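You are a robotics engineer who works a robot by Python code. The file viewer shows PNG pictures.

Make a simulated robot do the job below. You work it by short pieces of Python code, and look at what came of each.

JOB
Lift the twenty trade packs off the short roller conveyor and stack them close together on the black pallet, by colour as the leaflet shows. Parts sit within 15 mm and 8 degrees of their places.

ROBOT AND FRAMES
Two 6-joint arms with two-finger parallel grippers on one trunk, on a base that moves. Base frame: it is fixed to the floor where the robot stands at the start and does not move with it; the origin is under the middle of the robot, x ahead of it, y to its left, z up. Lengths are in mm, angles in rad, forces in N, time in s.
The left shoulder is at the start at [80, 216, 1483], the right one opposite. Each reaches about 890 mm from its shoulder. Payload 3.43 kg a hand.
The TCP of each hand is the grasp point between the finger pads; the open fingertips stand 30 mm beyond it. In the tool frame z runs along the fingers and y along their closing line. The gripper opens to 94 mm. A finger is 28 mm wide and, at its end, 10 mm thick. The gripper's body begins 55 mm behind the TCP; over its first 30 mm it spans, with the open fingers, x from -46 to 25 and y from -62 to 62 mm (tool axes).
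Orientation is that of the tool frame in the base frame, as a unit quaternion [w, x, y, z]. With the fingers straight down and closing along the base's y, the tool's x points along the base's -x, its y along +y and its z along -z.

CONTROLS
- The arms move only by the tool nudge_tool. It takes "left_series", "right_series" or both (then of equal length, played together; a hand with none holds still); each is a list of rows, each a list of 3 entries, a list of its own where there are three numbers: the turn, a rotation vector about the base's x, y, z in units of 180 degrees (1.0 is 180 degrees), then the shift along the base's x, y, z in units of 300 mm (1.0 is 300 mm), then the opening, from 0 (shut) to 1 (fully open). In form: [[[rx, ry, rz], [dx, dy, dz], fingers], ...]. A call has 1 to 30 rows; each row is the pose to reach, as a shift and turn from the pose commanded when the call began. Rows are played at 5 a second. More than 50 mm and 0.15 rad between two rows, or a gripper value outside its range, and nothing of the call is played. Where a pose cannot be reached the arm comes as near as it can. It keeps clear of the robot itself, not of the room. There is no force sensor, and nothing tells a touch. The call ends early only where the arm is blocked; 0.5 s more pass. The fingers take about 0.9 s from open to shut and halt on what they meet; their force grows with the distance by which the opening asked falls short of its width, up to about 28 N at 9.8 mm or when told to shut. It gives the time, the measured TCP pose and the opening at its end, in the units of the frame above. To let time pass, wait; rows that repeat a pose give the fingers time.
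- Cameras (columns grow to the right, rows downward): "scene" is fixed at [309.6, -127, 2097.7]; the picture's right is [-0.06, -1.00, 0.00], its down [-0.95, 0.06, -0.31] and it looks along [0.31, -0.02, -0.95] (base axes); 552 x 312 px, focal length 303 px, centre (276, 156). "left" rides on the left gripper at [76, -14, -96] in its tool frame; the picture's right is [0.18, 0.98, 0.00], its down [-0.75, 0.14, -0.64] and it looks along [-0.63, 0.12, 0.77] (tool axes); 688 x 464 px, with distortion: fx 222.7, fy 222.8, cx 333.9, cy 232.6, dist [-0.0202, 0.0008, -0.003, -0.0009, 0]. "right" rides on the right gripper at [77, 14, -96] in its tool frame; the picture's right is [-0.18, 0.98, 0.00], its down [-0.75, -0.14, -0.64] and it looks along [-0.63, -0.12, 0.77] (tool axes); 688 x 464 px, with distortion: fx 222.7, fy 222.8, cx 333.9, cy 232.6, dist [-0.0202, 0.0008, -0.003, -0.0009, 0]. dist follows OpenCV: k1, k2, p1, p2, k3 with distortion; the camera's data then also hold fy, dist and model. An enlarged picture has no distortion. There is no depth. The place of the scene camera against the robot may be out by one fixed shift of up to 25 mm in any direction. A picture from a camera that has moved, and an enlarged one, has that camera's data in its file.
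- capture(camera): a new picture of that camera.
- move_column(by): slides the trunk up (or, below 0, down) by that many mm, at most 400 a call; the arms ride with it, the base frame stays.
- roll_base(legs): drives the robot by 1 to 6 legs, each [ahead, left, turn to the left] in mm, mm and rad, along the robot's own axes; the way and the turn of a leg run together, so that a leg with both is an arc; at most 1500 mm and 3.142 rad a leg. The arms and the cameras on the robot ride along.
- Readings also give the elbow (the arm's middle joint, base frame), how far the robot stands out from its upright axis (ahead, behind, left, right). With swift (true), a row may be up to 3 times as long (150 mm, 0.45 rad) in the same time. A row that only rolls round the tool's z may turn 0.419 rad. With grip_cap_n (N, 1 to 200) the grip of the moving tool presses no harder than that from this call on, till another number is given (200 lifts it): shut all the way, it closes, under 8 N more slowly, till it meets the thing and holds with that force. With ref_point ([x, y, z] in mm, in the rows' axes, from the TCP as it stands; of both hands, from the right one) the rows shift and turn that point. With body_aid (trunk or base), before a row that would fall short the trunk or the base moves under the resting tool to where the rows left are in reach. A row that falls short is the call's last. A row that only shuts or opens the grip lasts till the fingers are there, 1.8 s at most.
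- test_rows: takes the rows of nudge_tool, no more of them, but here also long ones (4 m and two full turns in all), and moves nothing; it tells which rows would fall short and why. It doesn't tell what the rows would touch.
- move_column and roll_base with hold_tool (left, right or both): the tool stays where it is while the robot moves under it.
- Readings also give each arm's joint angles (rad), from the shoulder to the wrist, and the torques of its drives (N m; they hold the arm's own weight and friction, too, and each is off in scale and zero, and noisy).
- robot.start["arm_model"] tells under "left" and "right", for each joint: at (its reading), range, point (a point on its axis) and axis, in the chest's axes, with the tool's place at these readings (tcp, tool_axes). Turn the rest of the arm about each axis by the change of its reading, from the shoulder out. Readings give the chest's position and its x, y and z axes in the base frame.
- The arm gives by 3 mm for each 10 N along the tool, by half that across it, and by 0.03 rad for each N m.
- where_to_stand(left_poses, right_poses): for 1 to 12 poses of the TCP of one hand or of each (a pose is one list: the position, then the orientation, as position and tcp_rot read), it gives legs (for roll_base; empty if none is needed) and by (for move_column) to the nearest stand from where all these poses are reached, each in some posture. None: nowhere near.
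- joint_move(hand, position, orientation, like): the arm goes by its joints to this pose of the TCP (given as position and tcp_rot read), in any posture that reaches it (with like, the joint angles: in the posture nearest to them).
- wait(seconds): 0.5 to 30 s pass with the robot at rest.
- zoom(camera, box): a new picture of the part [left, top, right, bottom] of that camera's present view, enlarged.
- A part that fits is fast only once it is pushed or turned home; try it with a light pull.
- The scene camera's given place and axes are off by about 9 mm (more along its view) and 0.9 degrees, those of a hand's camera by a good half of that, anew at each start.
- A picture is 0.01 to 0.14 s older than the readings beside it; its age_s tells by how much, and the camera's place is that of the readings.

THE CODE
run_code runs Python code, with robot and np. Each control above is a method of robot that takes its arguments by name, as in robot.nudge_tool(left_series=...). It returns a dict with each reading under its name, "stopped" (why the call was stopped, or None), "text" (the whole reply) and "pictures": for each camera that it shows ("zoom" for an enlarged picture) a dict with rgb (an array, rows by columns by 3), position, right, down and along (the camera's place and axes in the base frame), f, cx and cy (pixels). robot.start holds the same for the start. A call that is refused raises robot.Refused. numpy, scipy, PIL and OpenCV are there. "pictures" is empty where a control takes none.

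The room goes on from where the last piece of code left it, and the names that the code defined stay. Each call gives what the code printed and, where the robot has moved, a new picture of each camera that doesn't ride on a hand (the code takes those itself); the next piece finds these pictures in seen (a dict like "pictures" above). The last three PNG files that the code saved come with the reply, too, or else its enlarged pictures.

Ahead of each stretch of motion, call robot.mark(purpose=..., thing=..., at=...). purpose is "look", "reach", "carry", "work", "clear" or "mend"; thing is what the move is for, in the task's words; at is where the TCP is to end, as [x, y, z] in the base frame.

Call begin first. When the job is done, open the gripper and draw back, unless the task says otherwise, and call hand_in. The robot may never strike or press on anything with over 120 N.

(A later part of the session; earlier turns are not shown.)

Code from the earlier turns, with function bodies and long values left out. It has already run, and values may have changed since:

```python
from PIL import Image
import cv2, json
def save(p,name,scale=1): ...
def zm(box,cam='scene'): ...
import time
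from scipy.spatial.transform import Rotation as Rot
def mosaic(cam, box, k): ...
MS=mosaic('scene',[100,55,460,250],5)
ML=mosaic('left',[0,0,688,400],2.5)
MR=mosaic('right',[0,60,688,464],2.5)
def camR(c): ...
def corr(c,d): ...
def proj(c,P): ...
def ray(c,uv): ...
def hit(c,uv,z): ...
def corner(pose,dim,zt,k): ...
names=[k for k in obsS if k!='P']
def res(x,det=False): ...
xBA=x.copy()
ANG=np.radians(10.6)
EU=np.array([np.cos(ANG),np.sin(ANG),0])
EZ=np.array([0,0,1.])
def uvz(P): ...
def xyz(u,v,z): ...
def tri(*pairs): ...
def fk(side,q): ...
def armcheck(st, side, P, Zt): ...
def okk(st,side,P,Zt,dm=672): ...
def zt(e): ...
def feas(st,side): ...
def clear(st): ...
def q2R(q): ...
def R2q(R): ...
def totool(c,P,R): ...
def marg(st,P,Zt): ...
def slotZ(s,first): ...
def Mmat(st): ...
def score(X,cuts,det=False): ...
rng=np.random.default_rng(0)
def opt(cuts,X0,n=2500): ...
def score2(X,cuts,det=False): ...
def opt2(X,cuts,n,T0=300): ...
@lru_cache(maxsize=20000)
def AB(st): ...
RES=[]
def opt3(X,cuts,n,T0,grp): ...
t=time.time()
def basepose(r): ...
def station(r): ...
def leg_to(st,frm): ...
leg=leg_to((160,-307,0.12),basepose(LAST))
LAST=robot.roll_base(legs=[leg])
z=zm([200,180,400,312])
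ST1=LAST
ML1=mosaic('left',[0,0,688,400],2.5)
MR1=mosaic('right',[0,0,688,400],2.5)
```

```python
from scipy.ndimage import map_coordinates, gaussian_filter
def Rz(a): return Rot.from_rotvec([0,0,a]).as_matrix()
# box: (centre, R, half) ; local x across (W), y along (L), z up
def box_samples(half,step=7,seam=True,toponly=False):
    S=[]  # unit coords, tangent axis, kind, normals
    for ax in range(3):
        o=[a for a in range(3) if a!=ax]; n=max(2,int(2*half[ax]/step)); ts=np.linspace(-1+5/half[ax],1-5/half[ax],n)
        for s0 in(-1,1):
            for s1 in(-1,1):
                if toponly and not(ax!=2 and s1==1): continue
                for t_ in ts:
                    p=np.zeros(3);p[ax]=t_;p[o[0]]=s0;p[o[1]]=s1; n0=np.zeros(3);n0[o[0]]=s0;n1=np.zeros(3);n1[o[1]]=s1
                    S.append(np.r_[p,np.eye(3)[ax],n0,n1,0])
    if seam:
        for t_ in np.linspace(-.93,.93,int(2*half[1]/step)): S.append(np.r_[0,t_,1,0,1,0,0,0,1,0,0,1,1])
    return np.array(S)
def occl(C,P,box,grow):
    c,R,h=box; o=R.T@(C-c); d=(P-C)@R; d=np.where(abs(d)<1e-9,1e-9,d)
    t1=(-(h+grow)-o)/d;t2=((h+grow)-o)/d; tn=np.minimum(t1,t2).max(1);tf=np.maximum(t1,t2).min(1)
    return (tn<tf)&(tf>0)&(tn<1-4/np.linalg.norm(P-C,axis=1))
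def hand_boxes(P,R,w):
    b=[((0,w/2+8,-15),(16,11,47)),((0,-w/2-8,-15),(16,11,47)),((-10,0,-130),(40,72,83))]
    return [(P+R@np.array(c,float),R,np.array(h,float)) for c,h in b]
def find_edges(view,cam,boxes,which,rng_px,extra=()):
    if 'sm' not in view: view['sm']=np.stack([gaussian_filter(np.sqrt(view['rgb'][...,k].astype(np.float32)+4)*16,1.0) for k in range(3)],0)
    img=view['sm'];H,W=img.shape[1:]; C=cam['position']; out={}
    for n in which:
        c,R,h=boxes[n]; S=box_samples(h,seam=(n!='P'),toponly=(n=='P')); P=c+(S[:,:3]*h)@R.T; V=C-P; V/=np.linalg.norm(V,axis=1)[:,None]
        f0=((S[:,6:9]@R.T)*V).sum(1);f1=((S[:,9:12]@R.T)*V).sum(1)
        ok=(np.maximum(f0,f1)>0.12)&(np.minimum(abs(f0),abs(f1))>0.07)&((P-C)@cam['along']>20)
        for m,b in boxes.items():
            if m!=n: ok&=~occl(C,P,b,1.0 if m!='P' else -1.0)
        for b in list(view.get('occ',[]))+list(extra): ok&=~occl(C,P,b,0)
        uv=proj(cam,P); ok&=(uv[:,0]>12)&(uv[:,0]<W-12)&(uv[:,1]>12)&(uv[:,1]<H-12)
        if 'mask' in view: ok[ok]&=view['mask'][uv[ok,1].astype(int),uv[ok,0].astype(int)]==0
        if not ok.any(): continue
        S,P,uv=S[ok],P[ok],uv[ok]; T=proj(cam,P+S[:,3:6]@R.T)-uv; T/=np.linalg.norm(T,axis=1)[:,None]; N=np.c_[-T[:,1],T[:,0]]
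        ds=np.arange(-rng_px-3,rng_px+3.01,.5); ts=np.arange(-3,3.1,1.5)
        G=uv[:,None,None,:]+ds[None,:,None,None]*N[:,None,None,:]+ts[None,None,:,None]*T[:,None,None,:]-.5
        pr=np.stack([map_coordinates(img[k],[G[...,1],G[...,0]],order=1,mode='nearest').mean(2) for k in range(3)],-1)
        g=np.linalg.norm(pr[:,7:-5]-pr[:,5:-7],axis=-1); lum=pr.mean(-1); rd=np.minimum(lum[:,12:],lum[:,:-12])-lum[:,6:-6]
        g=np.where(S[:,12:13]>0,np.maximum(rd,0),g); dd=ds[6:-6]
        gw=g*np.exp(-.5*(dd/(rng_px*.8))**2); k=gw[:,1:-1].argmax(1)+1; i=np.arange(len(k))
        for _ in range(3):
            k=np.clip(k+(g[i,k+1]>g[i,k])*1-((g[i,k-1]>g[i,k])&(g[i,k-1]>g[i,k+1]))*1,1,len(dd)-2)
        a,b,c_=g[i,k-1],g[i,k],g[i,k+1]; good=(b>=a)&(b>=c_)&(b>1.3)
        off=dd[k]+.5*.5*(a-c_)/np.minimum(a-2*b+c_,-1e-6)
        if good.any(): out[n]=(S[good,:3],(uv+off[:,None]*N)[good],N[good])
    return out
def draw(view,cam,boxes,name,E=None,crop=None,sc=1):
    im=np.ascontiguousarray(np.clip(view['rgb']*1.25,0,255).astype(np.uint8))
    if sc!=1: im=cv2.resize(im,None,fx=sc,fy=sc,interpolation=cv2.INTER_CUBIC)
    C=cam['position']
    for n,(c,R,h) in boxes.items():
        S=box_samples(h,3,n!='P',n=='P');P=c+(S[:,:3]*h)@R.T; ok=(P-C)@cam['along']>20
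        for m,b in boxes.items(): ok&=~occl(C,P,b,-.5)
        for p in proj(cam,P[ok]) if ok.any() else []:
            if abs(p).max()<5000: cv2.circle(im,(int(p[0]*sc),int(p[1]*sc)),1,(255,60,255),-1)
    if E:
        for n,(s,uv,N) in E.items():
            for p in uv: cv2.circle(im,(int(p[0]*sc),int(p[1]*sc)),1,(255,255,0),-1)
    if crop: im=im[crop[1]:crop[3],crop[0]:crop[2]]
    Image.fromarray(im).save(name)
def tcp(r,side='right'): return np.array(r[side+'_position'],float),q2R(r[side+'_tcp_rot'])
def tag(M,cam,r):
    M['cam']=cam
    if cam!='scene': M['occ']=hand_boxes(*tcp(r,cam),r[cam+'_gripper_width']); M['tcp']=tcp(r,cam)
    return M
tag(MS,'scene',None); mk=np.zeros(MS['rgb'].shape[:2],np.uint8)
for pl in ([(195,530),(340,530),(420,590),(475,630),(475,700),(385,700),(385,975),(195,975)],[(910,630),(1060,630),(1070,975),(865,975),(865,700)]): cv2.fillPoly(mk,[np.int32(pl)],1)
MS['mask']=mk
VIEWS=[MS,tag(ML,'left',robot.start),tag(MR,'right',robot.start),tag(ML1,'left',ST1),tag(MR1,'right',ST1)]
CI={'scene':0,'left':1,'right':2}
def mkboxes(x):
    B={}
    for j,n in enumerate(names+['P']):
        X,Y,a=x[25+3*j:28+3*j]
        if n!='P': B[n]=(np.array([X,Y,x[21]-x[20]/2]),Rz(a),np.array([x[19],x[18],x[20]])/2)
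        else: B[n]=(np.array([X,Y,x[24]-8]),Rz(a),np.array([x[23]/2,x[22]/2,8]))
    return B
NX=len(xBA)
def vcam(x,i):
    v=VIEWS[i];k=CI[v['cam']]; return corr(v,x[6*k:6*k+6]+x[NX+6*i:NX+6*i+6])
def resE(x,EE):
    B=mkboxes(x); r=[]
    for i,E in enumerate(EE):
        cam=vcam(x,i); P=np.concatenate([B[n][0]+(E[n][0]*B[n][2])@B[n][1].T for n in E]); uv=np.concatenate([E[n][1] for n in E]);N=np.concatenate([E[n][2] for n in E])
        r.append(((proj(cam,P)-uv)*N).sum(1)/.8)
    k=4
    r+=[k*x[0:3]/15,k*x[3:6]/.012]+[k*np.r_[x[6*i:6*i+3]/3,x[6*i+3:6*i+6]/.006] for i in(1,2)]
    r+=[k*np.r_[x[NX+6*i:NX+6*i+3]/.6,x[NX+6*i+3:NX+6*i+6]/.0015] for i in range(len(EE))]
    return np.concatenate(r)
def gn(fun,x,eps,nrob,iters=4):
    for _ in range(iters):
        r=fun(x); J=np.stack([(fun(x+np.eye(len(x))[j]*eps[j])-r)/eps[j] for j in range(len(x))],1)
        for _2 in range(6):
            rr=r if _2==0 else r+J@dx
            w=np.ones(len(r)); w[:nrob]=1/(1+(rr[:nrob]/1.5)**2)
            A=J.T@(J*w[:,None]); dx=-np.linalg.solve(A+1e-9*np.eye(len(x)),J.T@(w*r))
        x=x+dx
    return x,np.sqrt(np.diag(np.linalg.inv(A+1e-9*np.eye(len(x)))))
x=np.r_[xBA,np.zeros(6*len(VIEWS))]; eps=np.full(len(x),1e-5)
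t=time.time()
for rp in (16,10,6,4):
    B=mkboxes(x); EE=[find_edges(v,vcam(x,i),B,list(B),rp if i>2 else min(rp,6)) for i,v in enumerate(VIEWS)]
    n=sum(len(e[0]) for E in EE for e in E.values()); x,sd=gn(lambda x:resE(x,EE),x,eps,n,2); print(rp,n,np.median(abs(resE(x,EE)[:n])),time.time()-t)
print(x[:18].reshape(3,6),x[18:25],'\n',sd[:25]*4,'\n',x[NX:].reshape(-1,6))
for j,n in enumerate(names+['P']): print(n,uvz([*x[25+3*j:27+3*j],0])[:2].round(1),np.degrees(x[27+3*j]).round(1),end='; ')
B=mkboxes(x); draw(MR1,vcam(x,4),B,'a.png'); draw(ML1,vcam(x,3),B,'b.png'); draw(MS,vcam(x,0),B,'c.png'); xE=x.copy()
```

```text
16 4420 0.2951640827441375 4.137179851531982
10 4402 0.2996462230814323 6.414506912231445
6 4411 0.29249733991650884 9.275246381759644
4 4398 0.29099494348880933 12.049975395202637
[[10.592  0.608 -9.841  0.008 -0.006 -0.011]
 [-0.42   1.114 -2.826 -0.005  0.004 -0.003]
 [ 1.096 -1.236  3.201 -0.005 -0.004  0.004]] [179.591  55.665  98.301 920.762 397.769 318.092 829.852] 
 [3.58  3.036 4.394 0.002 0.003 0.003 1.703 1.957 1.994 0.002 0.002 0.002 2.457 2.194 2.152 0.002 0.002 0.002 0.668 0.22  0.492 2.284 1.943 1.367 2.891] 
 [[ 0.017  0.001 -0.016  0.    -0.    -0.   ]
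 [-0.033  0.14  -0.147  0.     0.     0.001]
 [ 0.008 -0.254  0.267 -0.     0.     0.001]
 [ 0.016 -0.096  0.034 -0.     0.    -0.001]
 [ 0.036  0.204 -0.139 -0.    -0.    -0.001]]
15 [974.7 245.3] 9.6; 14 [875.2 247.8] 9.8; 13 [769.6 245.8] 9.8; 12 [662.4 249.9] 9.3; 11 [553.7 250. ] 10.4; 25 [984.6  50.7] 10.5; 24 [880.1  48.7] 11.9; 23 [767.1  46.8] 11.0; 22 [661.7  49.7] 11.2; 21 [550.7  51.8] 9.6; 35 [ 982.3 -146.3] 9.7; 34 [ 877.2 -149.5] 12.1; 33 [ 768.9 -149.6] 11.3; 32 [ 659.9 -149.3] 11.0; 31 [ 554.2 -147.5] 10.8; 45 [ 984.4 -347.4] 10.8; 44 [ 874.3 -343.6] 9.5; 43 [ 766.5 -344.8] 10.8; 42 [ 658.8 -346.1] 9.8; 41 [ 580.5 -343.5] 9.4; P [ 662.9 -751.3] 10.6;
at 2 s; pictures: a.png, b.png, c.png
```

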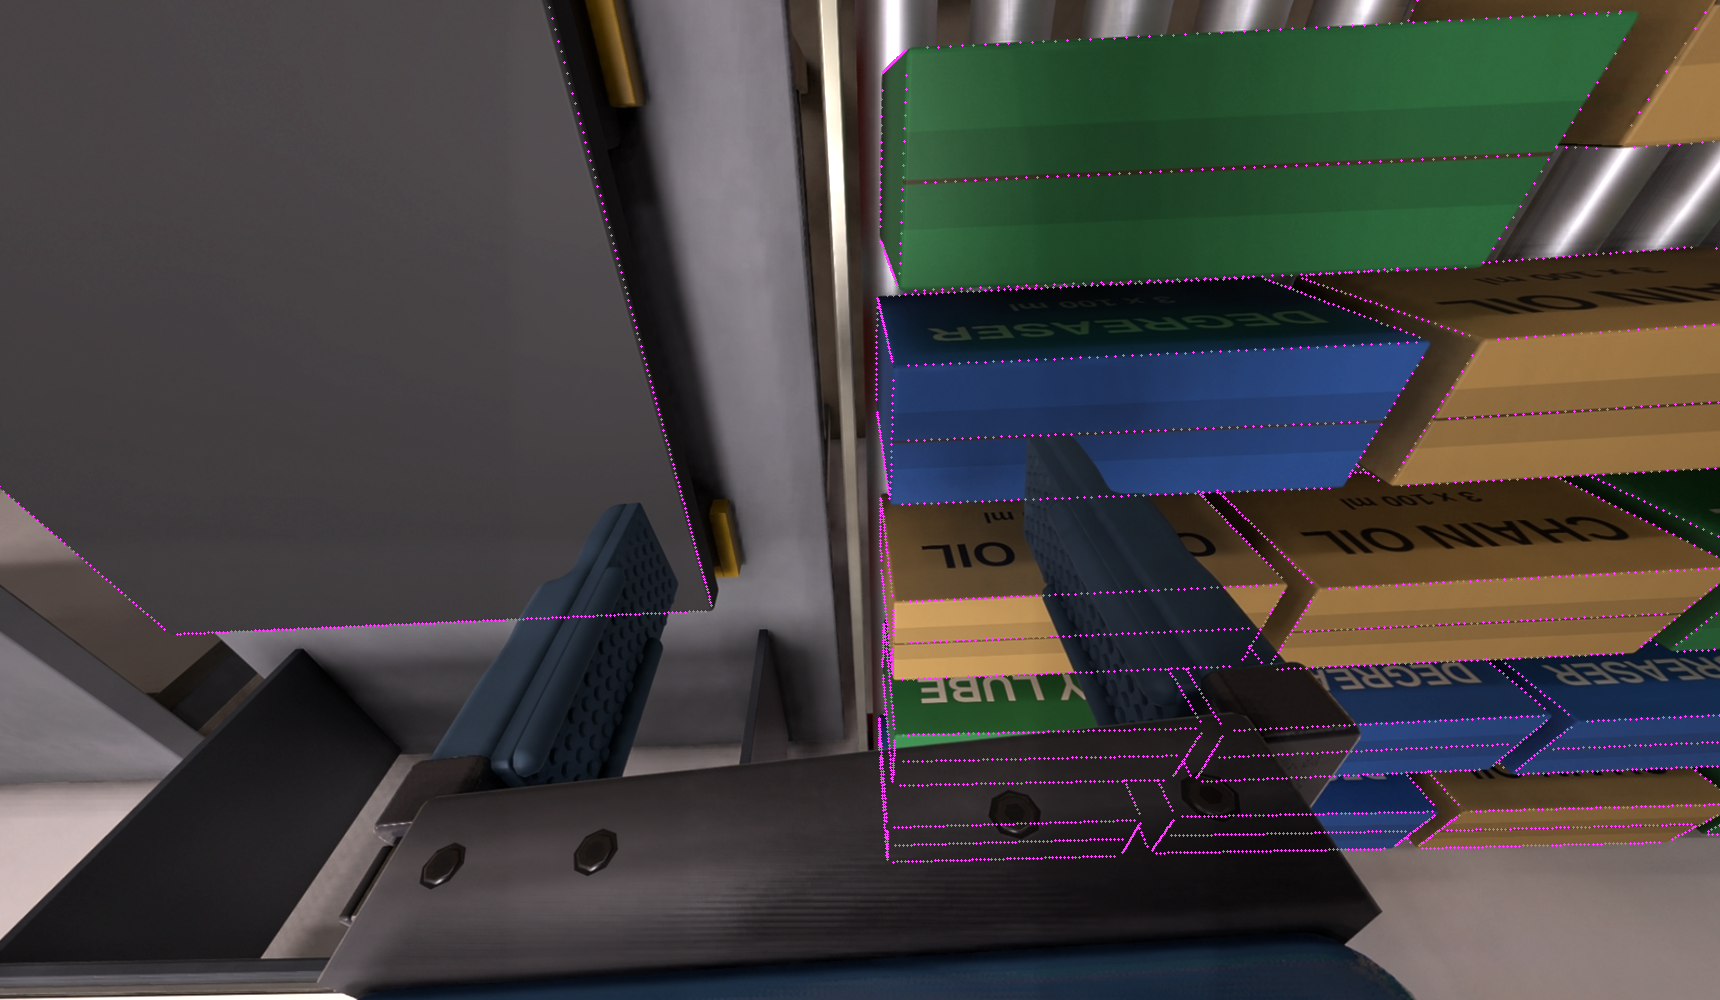

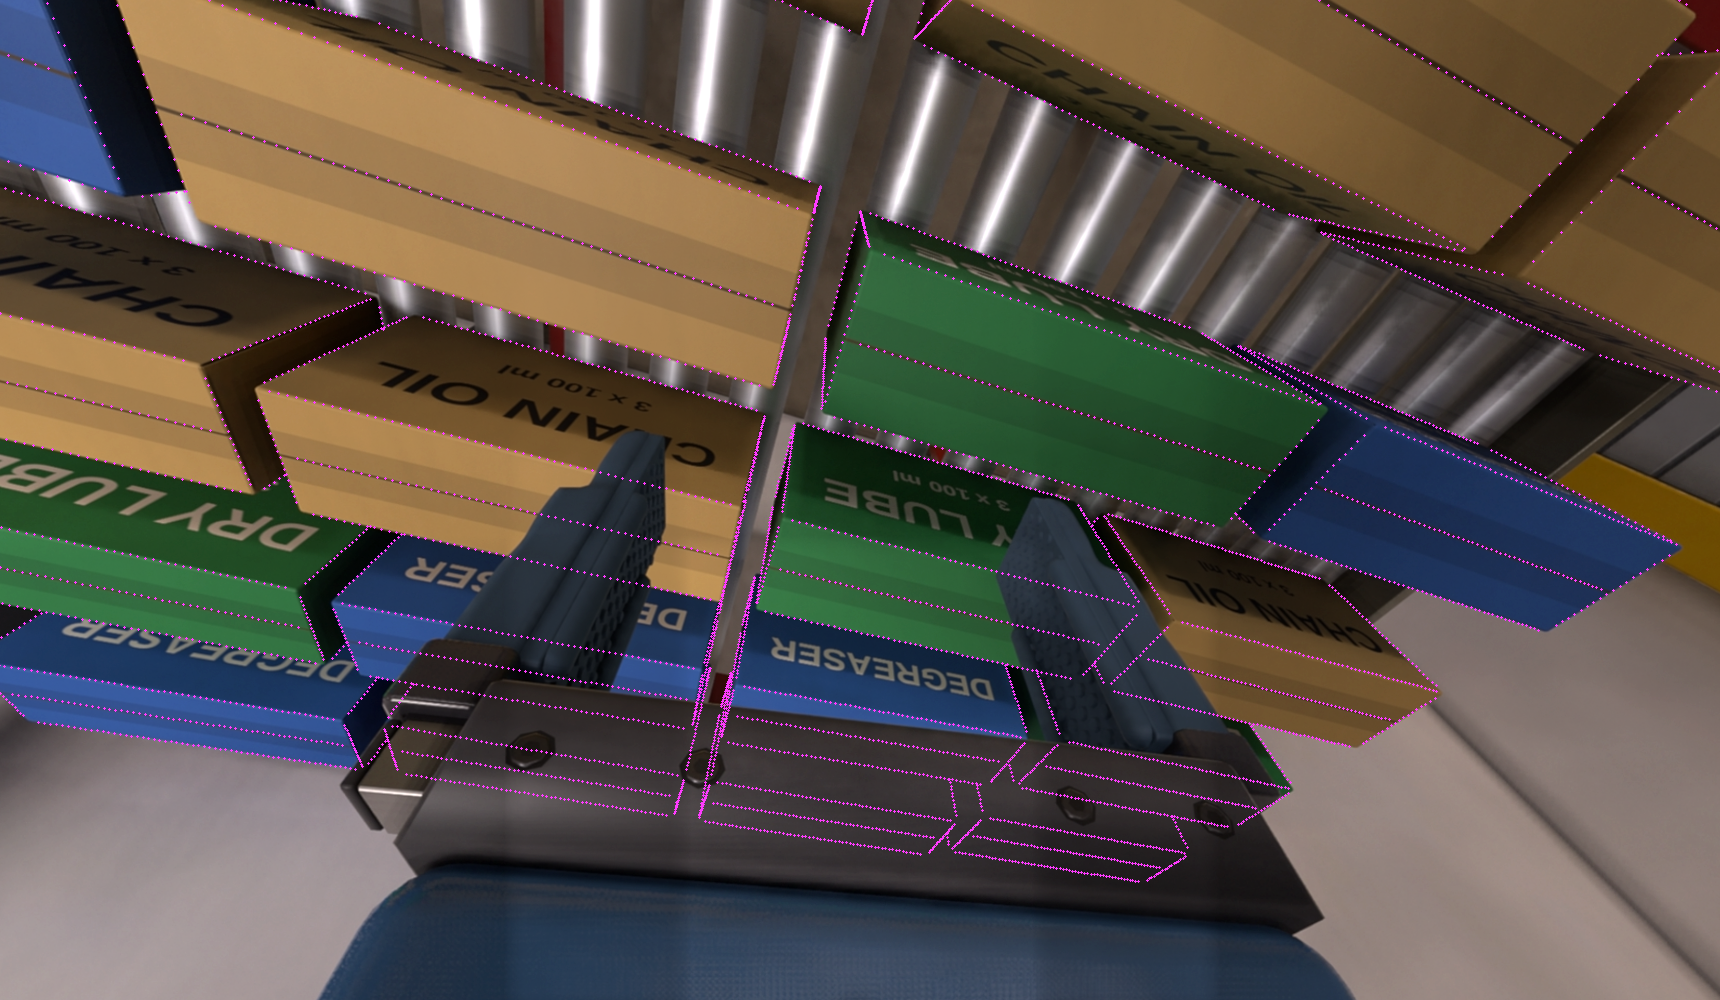

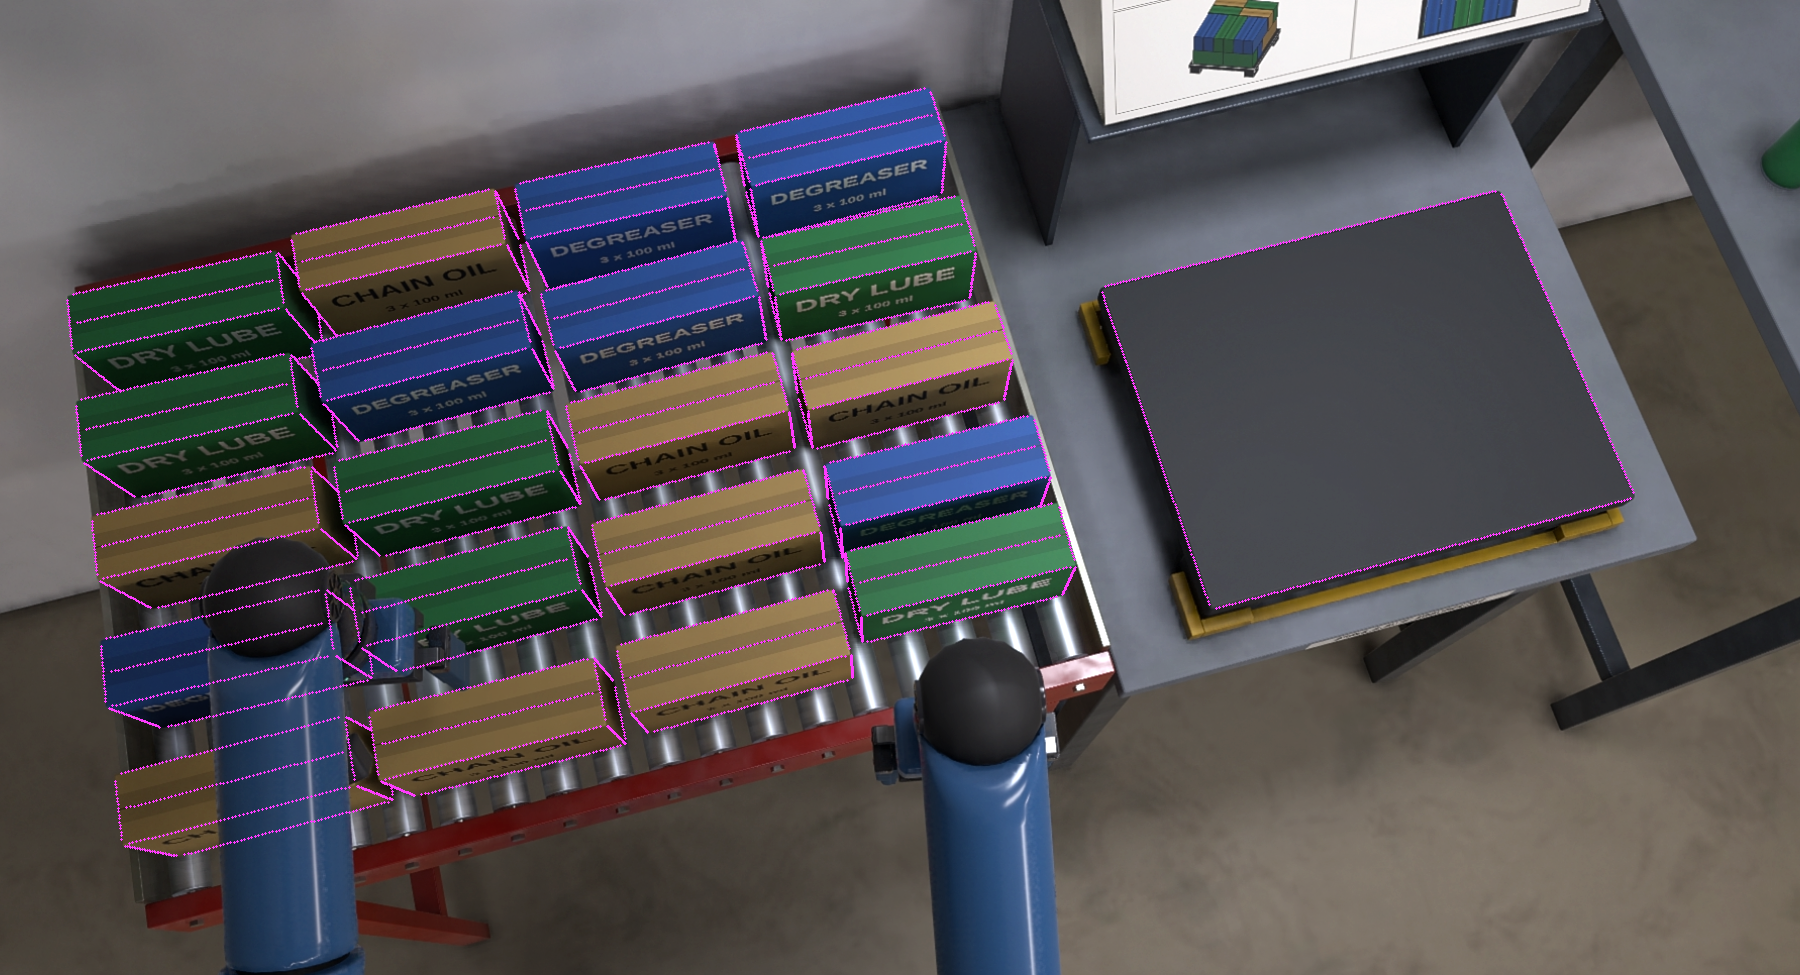

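```python
CAL=xE[:18].reshape(3,6).copy()
HALF=np.array([28,89.9,49.2]); ZP=829.9
BOX={n:(b[0].copy(),b[1].copy(),b[2].copy()) for n,b in mkboxes(xE).items()}
FIX={'shelf':(xyz(1000,-760,880),Rz(ANG),np.array([115,260,125.])),'leaf':(xyz(1000,-760,1200),Rz(ANG),np.array([115,240,250.])),
     'conv':(xyz(775,-50,780),Rz(ANG),np.array([315,410,42.4])),'stop':(xyz(775,-455,800),Rz(ANG),np.array([300,6,55.])),'wall':(xyz(1190,0,1000),Rz(ANG),np.array([100,1500,1000.]))}
D0=np.diag([-1.,1,-1])
def six(P,R,near=None):
    a=Rot.from_matrix(R@D0).as_euler('ZXY'); s=np.r_[P,a[0],a[1],-a[2]]
    if near is not None: s[3]=near+(s[3]-near+np.pi)%(2*np.pi)-np.pi
    return s
def sixR(s):
    s=np.asarray(s); return Rot.from_euler('ZXY',np.stack([s[...,3],s[...,4],-s[...,5]],-1)).as_matrix()@D0
def cur(side='right'): return six(*tcp(LAST,side),near=basepose(LAST)[2])
def dense(W,rad):
    W=[np.array(w,float) for w in W]; pts=[W[0][None]]; a=W[0]
    ln=lambda p,q:max(np.linalg.norm((q-p)[:3]),np.linalg.norm((q-p)[3:])*150,1e-6)
    lin=lambda p,q:p+(q-p)*np.linspace(0,1,max(2,int(ln(p,q)/2)+1))[1:,None]
    for i in range(1,len(W)-1):
        r=rad[i-1]; r0,r1=r if isinstance(r,tuple) else (r,r)
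        p=W[i]+(a-W[i])*min(1,r0/ln(a,W[i])); q=W[i]+(W[i+1]-W[i])*min(1 if i==len(W)-2 else .5,r1/ln(W[i],W[i+1]))
        t_=np.linspace(0,1,max(3,int((ln(p,W[i])+ln(W[i],q))/2)))[1:,None]
        pts+=[lin(a,p),(1-t_)**2*p+2*t_*(1-t_)*W[i]+t_**2*q]; a=q
    pts.append(lin(a,W[-1])); return np.concatenate(pts)
def timed(Dn,v0=8,v1=3,a0=14,a1=8,vmax=45,wmax=.135,N=None):
    R=Rot.from_matrix(sixR(Dn)); dl=np.maximum(np.linalg.norm(np.diff(Dn[:,:3],axis=0),axis=1),(R[1:]*R[:-1].inv()).magnitude()*vmax/wmax)+1e-9
    s=np.cumsum(dl)-dl/2; S=dl.sum(); v=np.minimum(vmax,np.minimum(np.sqrt(v0**2+2*a0*s),np.sqrt(v1**2+2*a1*(S-s))))
    T=np.r_[0,np.cumsum(dl/v)]; N=N or max(1,int(np.ceil(T[-1]))); tt=np.linspace(0,T[-1],N+1)[1:]
    return np.stack([np.interp(tt,T,Dn[:,k]) for k in range(6)],1)
def rows(S,g,ref):
    g=np.broadcast_to(g,(len(S),)); R0_=sixR(ref)
    return [[(Rot.from_matrix(sixR(s)@R0_.T).as_rotvec()/np.pi).tolist(),((s[:3]-ref[:3])/300).tolist(),float(np.clip(gg/94,0,1))] for s,gg in zip(S,g)]
def sat(A,Bx):
    (c1,R1,h1),(c2,R2,h2)=A,Bx
    ax=np.r_[R1.T,R2.T,np.cross(R1.T[:,None],R2.T[None]).reshape(9,3)]; n=np.linalg.norm(ax,axis=1); ax=ax[n>1e-3]/n[n>1e-3,None]
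    return (abs(ax@(c2-c1))-abs(ax@R1)@h1-abs(ax@R2)@h2).max()
def tool_solids(P,R,w):
    b={'tipA':((0,w/2+5,16),(14,5,14)),'tipB':((0,-w/2-5,16),(14,5,14)),'finA':((0,w/2+7.5,-25),(14,7.5,30)),'finB':((0,-w/2-7.5,-25),(14,7.5,30)),
       'body':((-10.5,0,-70),(35.5,62,15)),'back':((0,0,-150),(50,62,65)),'cam':((80,14,-104),(24,26,24))}
    return {k:(P+R@np.array(c,float),R,np.array(h,float)) for k,(c,h) in b.items()}
def audit(S,g,held=None,skip=(),st=None,show=True):
    g=np.broadcast_to(g,(len(S),)); st=st or station(LAST); R=sixR(S); Q=Rz(-ANG)
    d,y,wp,q4=armcheck(st,'right',S[:,:3]@Q.T,R[:,:,2]@Q.T); res={}
    for i,s in enumerate(S):
        T=tool_solids(s[:3],R[i],g[i])
        if held is not None: T['pack']=(s[:3]+R[i]@held[0],R[i]@held[1],HALF)
        for n,b in {**BOX,**FIX}.items():
            if n in skip: continue
            for k,a in T.items():
                if np.linalg.norm(a[0]-b[0])-np.linalg.norm(a[2])-np.linalg.norm(b[2])>20: continue
                c=sat(a,b)
                if c<res.get((k,n),(99,))[0]: res[(k,n)]=(round(float(c),1),i)
    low=sorted([(v[0],k[0],k[1],v[1]) for k,v in res.items() if v[0]<14])
    if show: print(f' n={len(S)} d<={d.max():.0f} wrist<={wp.max():.2f}@{wp.argmax()} yaw {y.min():.2f}..{y.max():.2f} near:',low[:7])
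    return d,wp,low
def grasp6(n,psi_uv,phi,h0=2,along=0):
    c,R,h=BOX[n]; e=R[:,1].copy(); want=np.array([np.cos(psi_uv+ANG),np.sin(psi_uv+ANG),0]); e*=np.sign(e@want); e[2]=0; e/=np.linalg.norm(e)
    P=c+EZ*(h[2]+h0)+e*(along-14*np.sin(phi)); a=np.arctan2(e[1],e[0]); a=psi_uv+ANG+(a-psi_uv-ANG+np.pi)%(2*np.pi)-np.pi
    return np.r_[P,a,0,phi]
up=lambda s,z:np.r_[s[:2],s[2]+z,s[3:]]
for v in VIEWS[1:]: print(v['cam'],totool(v,*v['tcp'])['position'])
G=grasp6('32',np.pi/2,np.radians(25)); c0=cur(); pre=up(G,75)
mid=(c0+pre)/2; mid[2]=1022; mid[:3]+=EU*15
S=timed(dense([c0,mid,pre],[200]),v1=8,a1=12)
l0=cur('left'); bp=basepose(LAST); sh=np.r_[bp[:2],0]+Rz(bp[2])@[79.6,215.6,0]
DL=np.array([np.r_[sh+Rz(a)@(l0[:3]-sh),l0[3]+a,l0[4:]] for a in np.linspace(0,np.radians(70),200)])
SLf=timed(DL,v1=8,a1=12); N=max(len(S),len(SLf)); S=timed(dense([c0,mid,pre],[200]),v1=8,a1=12,N=N); SLf=timed(DL,v1=8,a1=12,N=N)
audit(S,80); RR=rows(S,np.linspace(94,80,N),c0); RL=rows(SLf,94,l0)
print(robot.test_rows(left_series=RL,right_series=RR)['text'])
```

```text
left [ 78.  -15.4 -95.7]
right [ 77.07   14.954 -96.1  ]
left [ 77.893 -15.661 -96.546]
right [ 77.44   14.381 -95.863]
 n=16 d<=563 wrist<=2.00@0 yaw 0.03..0.47 near: []
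every row is in reach
at 2 s; pictures: scene
```

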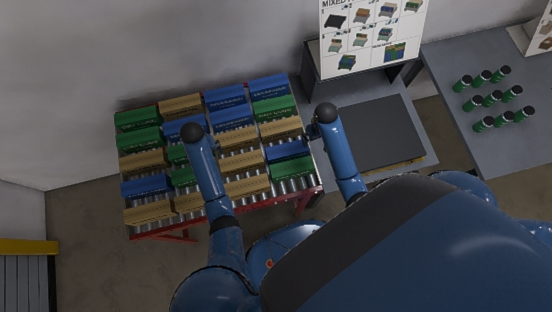

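```python
def mark(p,thing,s): robot.mark(purpose=p,thing=thing,at=[float(v) for v in s[:3]])
mark('reach','tan trade pack on the conveyor',G)
LAST=robot.nudge_tool(left_series=RL,right_series=RR); print(LAST['text']); print('err',cur()-pre)
def look(k=2.5,box=(0,0,688,400)): return tag(mosaic('right',list(box),k),'right',LAST)
V2=look(); VIEWS.append(V2)
draw(V2,corr(V2,CAL[2]),BOX,'a.png')
z=zm([200,90,340,220]); Image.fromarray(np.clip(z['rgb']*1.5,0,255).astype(np.uint8)).resize((1104,624),Image.LANCZOS).save('b.png')
```

```text
t: 6.3
left_position: [256.9, 434.7, 1021.1]
left_tcp_rot: [0.0, -0.691, 0.723, 0.0]
left_gripper_width: 94.1
left_joint angles: [1.201, 0.361, 0.0, 1.548, -0.002, -1.909, 0.021]
left_joint torques: [-0.34, 17.3, -0.11, 7.74, -0.2, 0.09, 0.06]
left_elbow: [235.2, 124.0, 1158.0]
right_position: [680.0, -33.0, 996.1]
right_tcp_rot: [-0.138, 0.753, -0.622, -0.166]
right_gripper_width: 84.5
right_joint angles: [-0.473, 0.349, 0.0, 1.426, 0.358, -1.525, -0.958]
right_joint torques: [0.73, 16.76, -0.03, 7.28, 0.44, 0.24, 0.03]
right_elbow: [466.3, -339.9, 1156.1]
left joints allow a turn about the tool's z of: [2.967, -2.967]
right joints allow a turn about the tool's z of: [3.84, -1.92]
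trunk travel left (down, up): [-814.0, 26.0]
robot x, y, heading: [211.2, -271.0, 0.303]
stands out: [573.0, 405.0, 707.0, 327.0]
chest position: [213.6, -269.5, 1481.6]
chest axes: [[0.9543, 0.2987, -0.0002], [-0.2987, 0.9543, -0.0001], [0.0002, 0.0001, 1.0]]
err [ 2.801 -1.863 -1.662 -0.003 -0.001 -0.001]
at 6 s; pictures: scene, a.png, b.png
```

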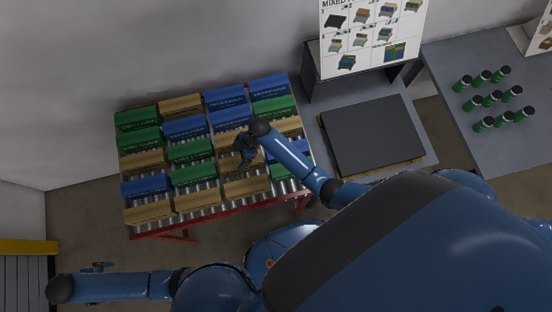

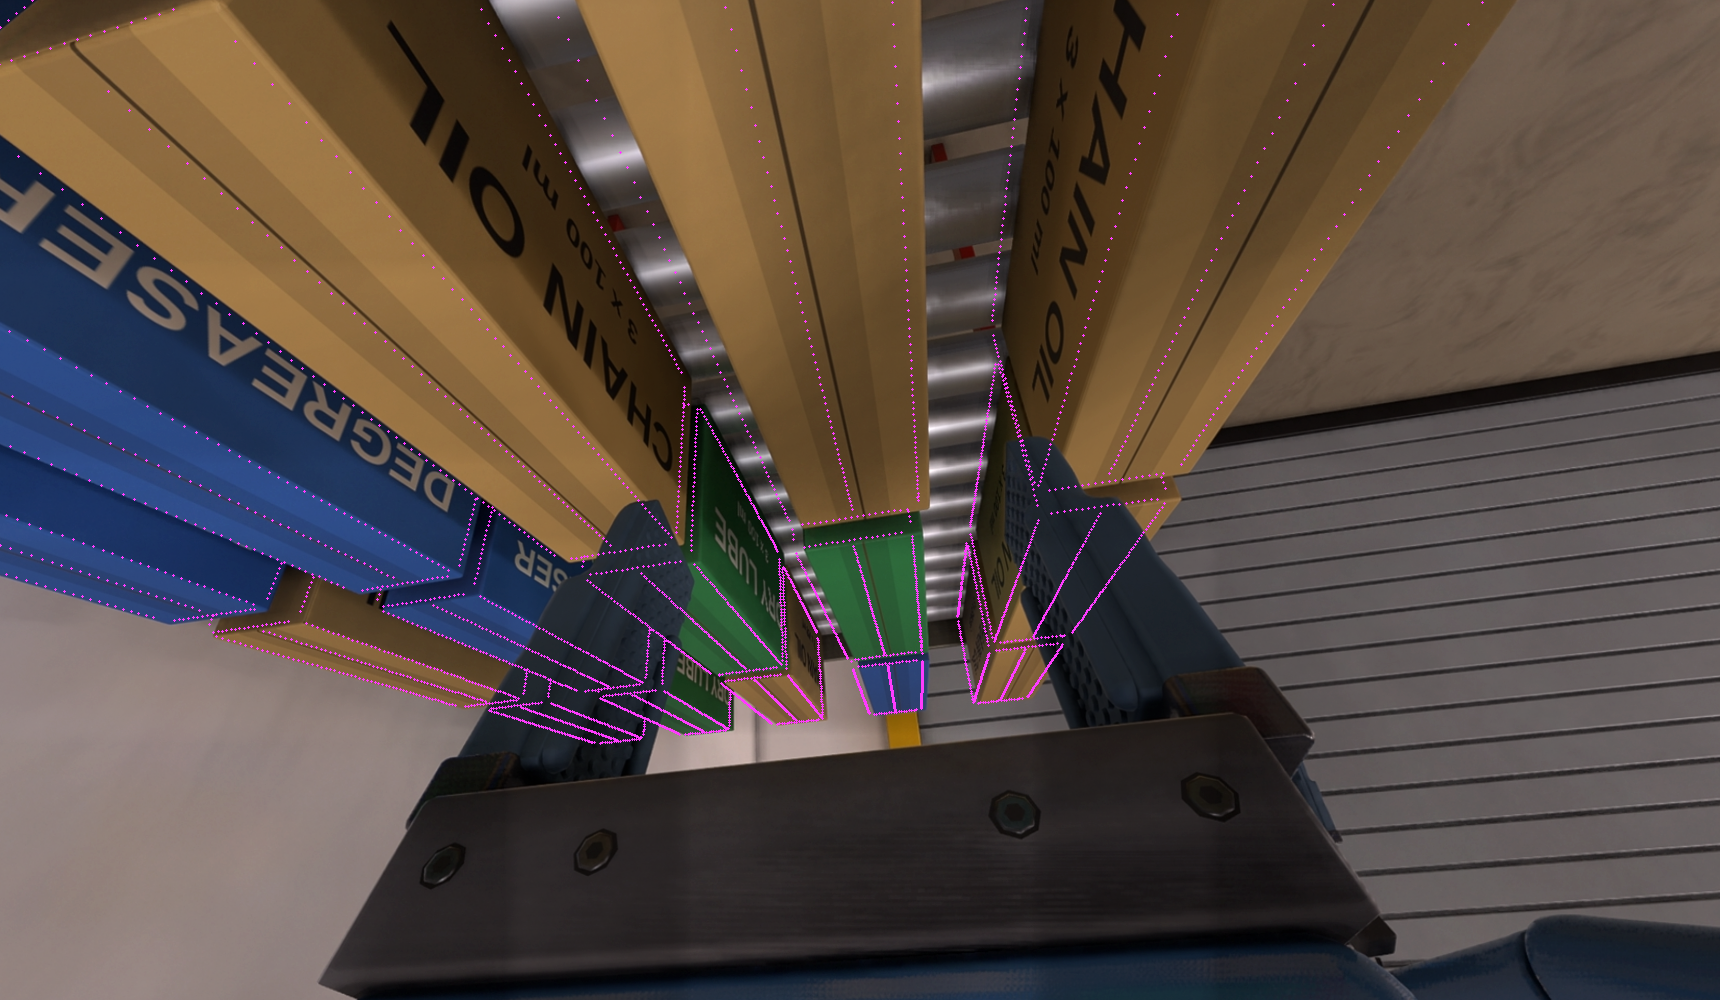

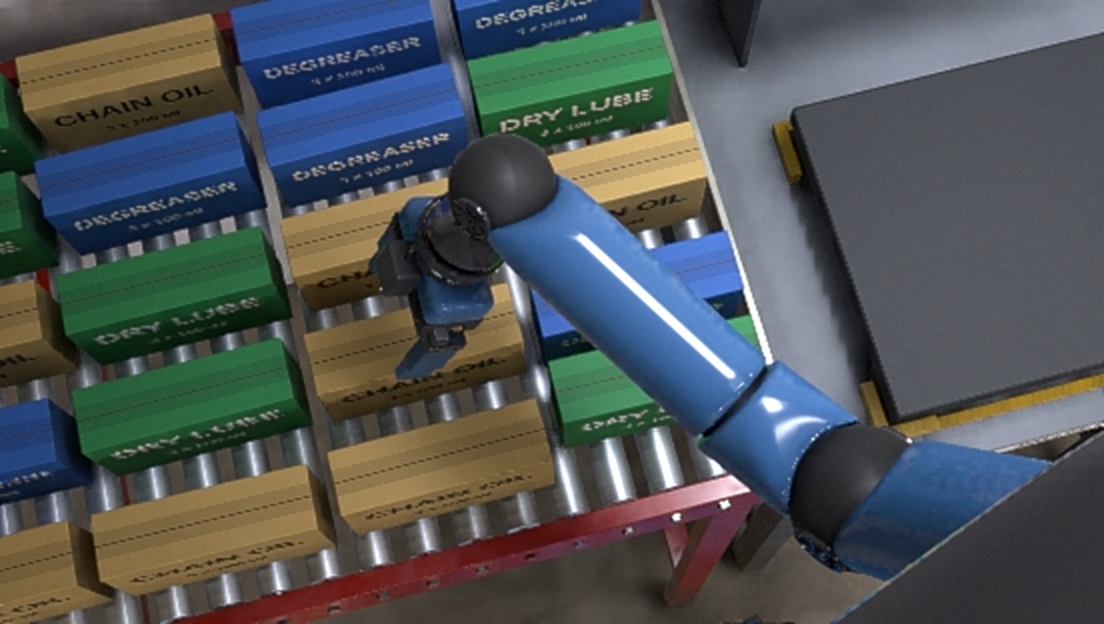

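```python
def runBA(x,rps=(24,14,8,4),newfrom=0):
    x=np.r_[x,np.zeros(NX+6*len(VIEWS)-len(x))]; eps=np.full(len(x),1e-5)
    for rp in rps:
        B=mkboxes(x); EE=[]
        for i,v in enumerate(VIEWS):
            Bv={n:b for n,b in B.items() if n not in v.get('gone',())}
            EE.append(find_edges(v,vcam(x,i),{**Bv,**v.get('others',{})},[n for n in Bv if n not in v.get('skip',())],rp if i>=newfrom else 4))
        n=sum(len(e[0]) for E in EE for e in E.values()); x,sd=gn(lambda x:resE(x,EE),x,eps,n,2); r=resE(x,EE)
    k=0;s=[]
    for E in EE: m=sum(len(e[0]) for e in E.values()); s.append((m,round(float(np.median(abs(r[k:k+m]))),2))); k+=m
    print(s); print(x[:18].reshape(3,6),x[18:25],'\n',sd[:25]*4,'\n',x[NX:].reshape(-1,6)*[1,1,1,1000,1000,1000])
    for j,n in enumerate(names+['P']): print(n,uvz([*x[25+3*j:27+3*j],0])[:2].round(1),np.degrees(x[27+3*j]).round(1),end='; ')
    return x
print(totool(V2,*V2['tcp'])['position'])
xE2=runBA(xE,newfrom=5); draw(V2,vcam(xE2,5),mkboxes(xE2),'a.png')
```

```text
[ 75.593  16.771 -97.13 ]
[(2446, 0.23), (678, 0.41), (275, 0.37), (687, 0.45), (435, 0.48), (694, 0.42)]
[[ 13.462   1.965 -13.644   0.008  -0.006  -0.012]
 [ -1.786  -0.392  -4.273  -0.005   0.005  -0.004]
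 [ -2.308  -3.354   2.277  -0.004  -0.004   0.002]] [180.145  55.847  98.689 920.289 399.526 319.421 827.905] 
 [2.812 2.577 3.381 0.002 0.003 0.003 0.985 1.613 1.506 0.002 0.002 0.002 0.798 1.786 1.296 0.001 0.002 0.002 0.508 0.172 0.377 2.089 1.668 1.12  2.514] 
 [[ 0.022  0.003 -0.022  0.13  -0.096 -0.187]
 [-0.058  0.203 -0.076  0.217  0.114  0.843]
 [ 0.019 -0.103  0.211 -0.195 -0.056  1.509]
 [-0.013 -0.219 -0.095 -0.534  0.195 -1.084]
 [ 0.001  0.377 -0.504 -0.388 -0.224 -0.678]
 [-0.112 -0.408  0.384  0.352  0.013 -0.712]]
15 [974.4 243.8] 9.5; 14 [874.6 246.5] 9.7; 13 [768.7 244.5] 9.8; 12 [661.1 248.8] 9.2; 11 [552.1 249. ] 10.4; 25 [984.1  48.5] 10.5; 24 [879.3  46.6] 11.8; 23 [765.9  44.9] 11.0; 22 [660.2  48. ] 11.1; 21 [548.9  50.2] 9.5; 35 [ 981.5 -149. ] 9.6; 34 [ 876.2 -152.1] 11.9; 33 [ 767.5 -152. ] 11.2; 32 [ 658.2 -151.6] 11.0; 31 [ 552.1 -149.7] 10.7; 45 [ 983.5 -350.8] 10.7; 44 [ 873.  -346.7] 9.4; 43 [ 764.9 -347.9] 10.7; 42 [ 656.8 -349.1] 9.7; 41 [ 578.2 -346.4] 9.3; P [ 660.9 -755.9] 10.5;
at 6 s; pictures: a.png
```

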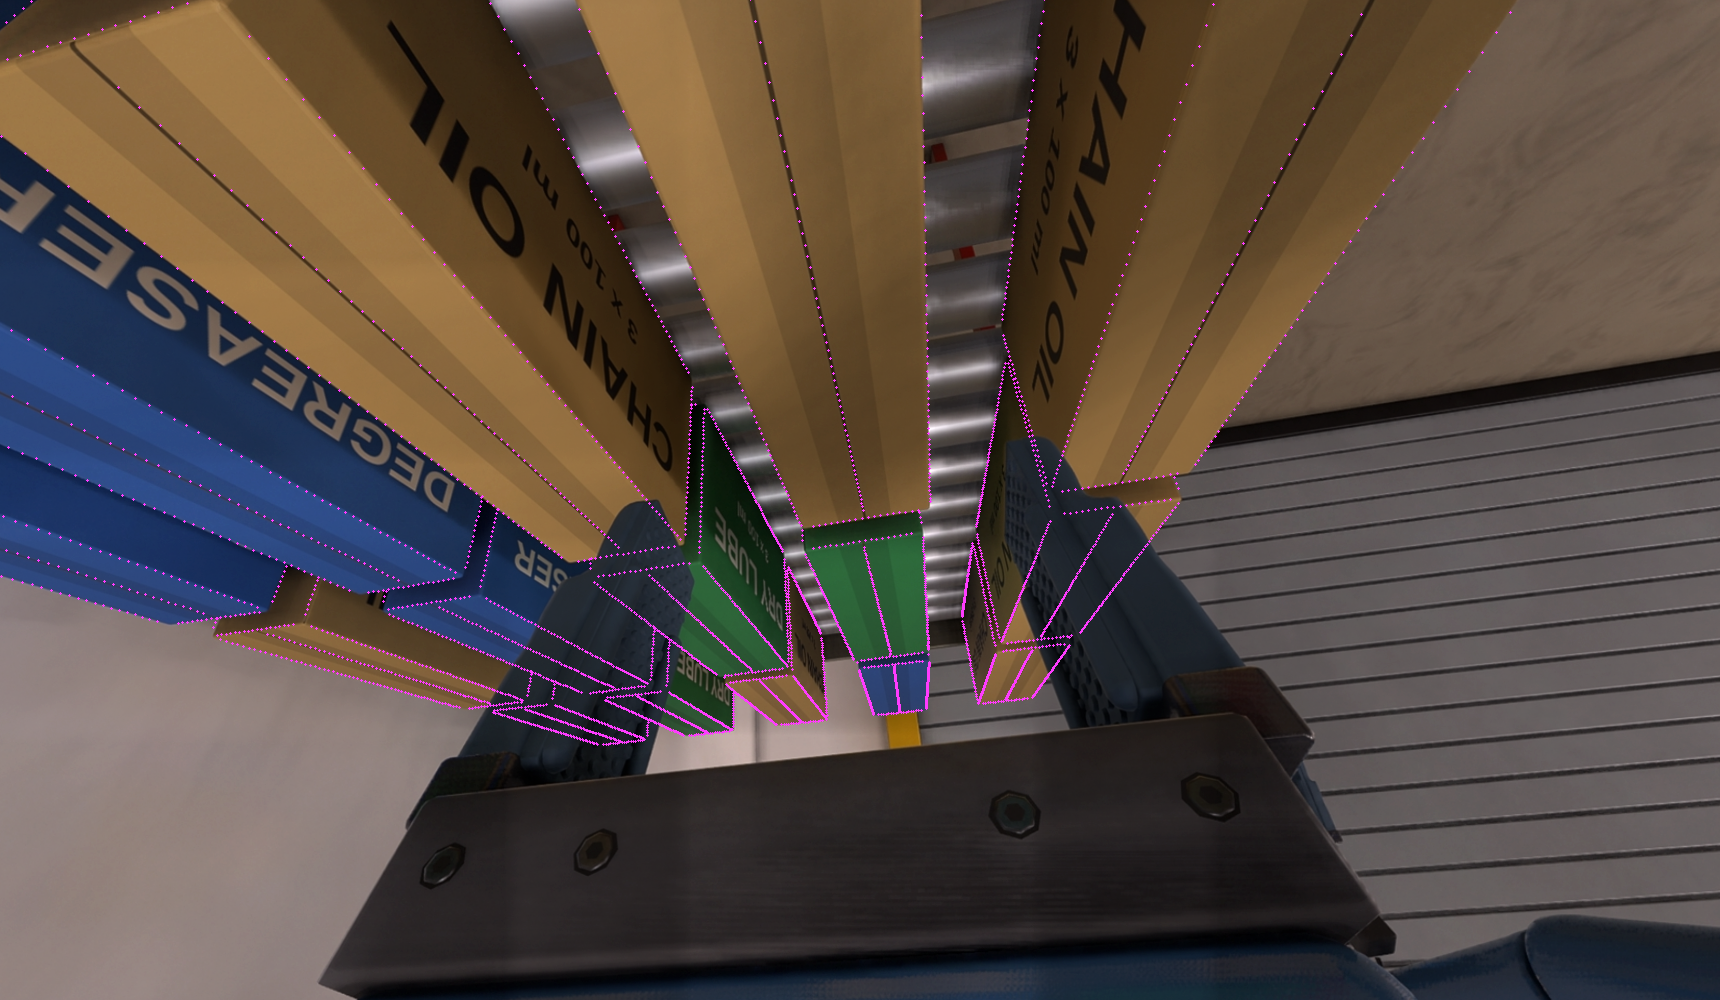

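```python
r=robot.capture(camera='right'); print(r.keys()); print(r['text']); p=r['pictures']['right']; print(p['position'],V2['position'])
if 'right_position' in r: print(totool(p,*tcp(r))['position'])
for v in (MR,MR1,V2):
    t_=totool(v,*v['tcp']); print(t_['position'],t_['right'],t_['down'],t_['along'])
```

```text
dict_keys(['stopped', 'text', 'taken', 'pictures'])
taken
[ 684.1 -143.7 1052.3] [ 684.1 -143.7 1052.3]
[ 77.07   14.954 -96.1  ] [-0.185  0.983 -0.001] [-0.754 -0.142 -0.642] [-0.631 -0.118  0.767]
[ 77.44   14.381 -95.863] [-0.184  0.983  0.001] [-0.754 -0.14  -0.642] [-0.631 -0.118  0.767]
[ 75.593  16.771 -97.13 ] [-0.183  0.983  0.   ] [-0.755 -0.14  -0.641] [-0.63  -0.117  0.768]
at 6 s; pictures: none, as the robot has not moved
```

```python
CT=np.array([77.2,14.5,-96.0]); RT=camR(dict(right=[-.184,.983,0],down=[-.754,-.141,-.642],along=[-.631,-.118,.767]))
def tcp_from(p): R=camR(p).T@RT; return np.asarray(p['position'],float)-R@CT,R
def cur(side='right'):
    if side=='left': return six(*tcp(LAST,side),near=basepose(LAST)[2])
    p=robot.capture(camera='right')['pictures']['right']; return six(*tcp_from(p),near=basepose(LAST)[2])
def look(k=2.5,box=(0,0,688,400),w=None):
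    M=mosaic('right',list(box),k); M['cam']='right'; M['tcp']=tcp_from(M); M['occ']=hand_boxes(*M['tcp'],w or LAST['right_gripper_width']); return M
xE=xE2; CAL=xE[:18].reshape(3,6).copy(); HALF=np.array([28,90,49.4]); BOX={n:(b[0].copy(),b[1].copy(),b[2].copy()) for n,b in mkboxes(xE).items()}; ZP=xE[24]
def play(S,g,ref,last=None):
    global LAST
    R=rows(S,g,ref)
    if last is not None: R.append([R[-1][0],R[-1][1],last/94])
    assert len(R)<=30,len(R)
    LAST=robot.nudge_tool(right_series=R); c=cur(); e=c-S[-1]; e[3]=(e[3]+np.pi)%(2*np.pi)-np.pi
    print(f" t={LAST['t']} stopped={LAST['stopped']} w={LAST['right_gripper_width']} err uvz={uvz(e[:3]).round(1)} ang={np.degrees(e[3:]).round(2)} reading-cam={(tcp(LAST)[0]-c[:3]).round(1)} chest z={LAST['chest position'][2]} q={LAST['right_joint angles']}")
    if LAST['stopped'] or 'short' in LAST['text']: print(LAST['text'])
    return c
c0=cur(); G=grasp6('32',np.pi/2,np.radians(25)); S=timed(dense([c0,up(G,35),G],[25]))
audit(S,80); mark('reach','tan trade pack on the conveyor',G)
c=play(S,80,c0,last=0)
V3=look(); draw(V3,corr(V3,CAL[2]),BOX,'a.png')
```

```text
n=5 d<=604 wrist<=1.50@0 yaw 0.47..0.47 near: [(11.7, 'tipA', '32', 1), (12.0, 'finA', '32', 2), (12.1, 'finB', '32', 4), (12.1, 'tipB', '32', 4)]
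 t=8.8 stopped=None w=59.1 err uvz=[ 0.2 -1.1  0.7] ang=[-0.04  0.09 -0.04] reading-cam=[ 1.8  0.8 -0.8] chest z=1481.6 q=[-0.469, 0.351, 0.0, 1.189, 0.375, -1.309, -1.047]
at 9 s; pictures: scene, a.png
```

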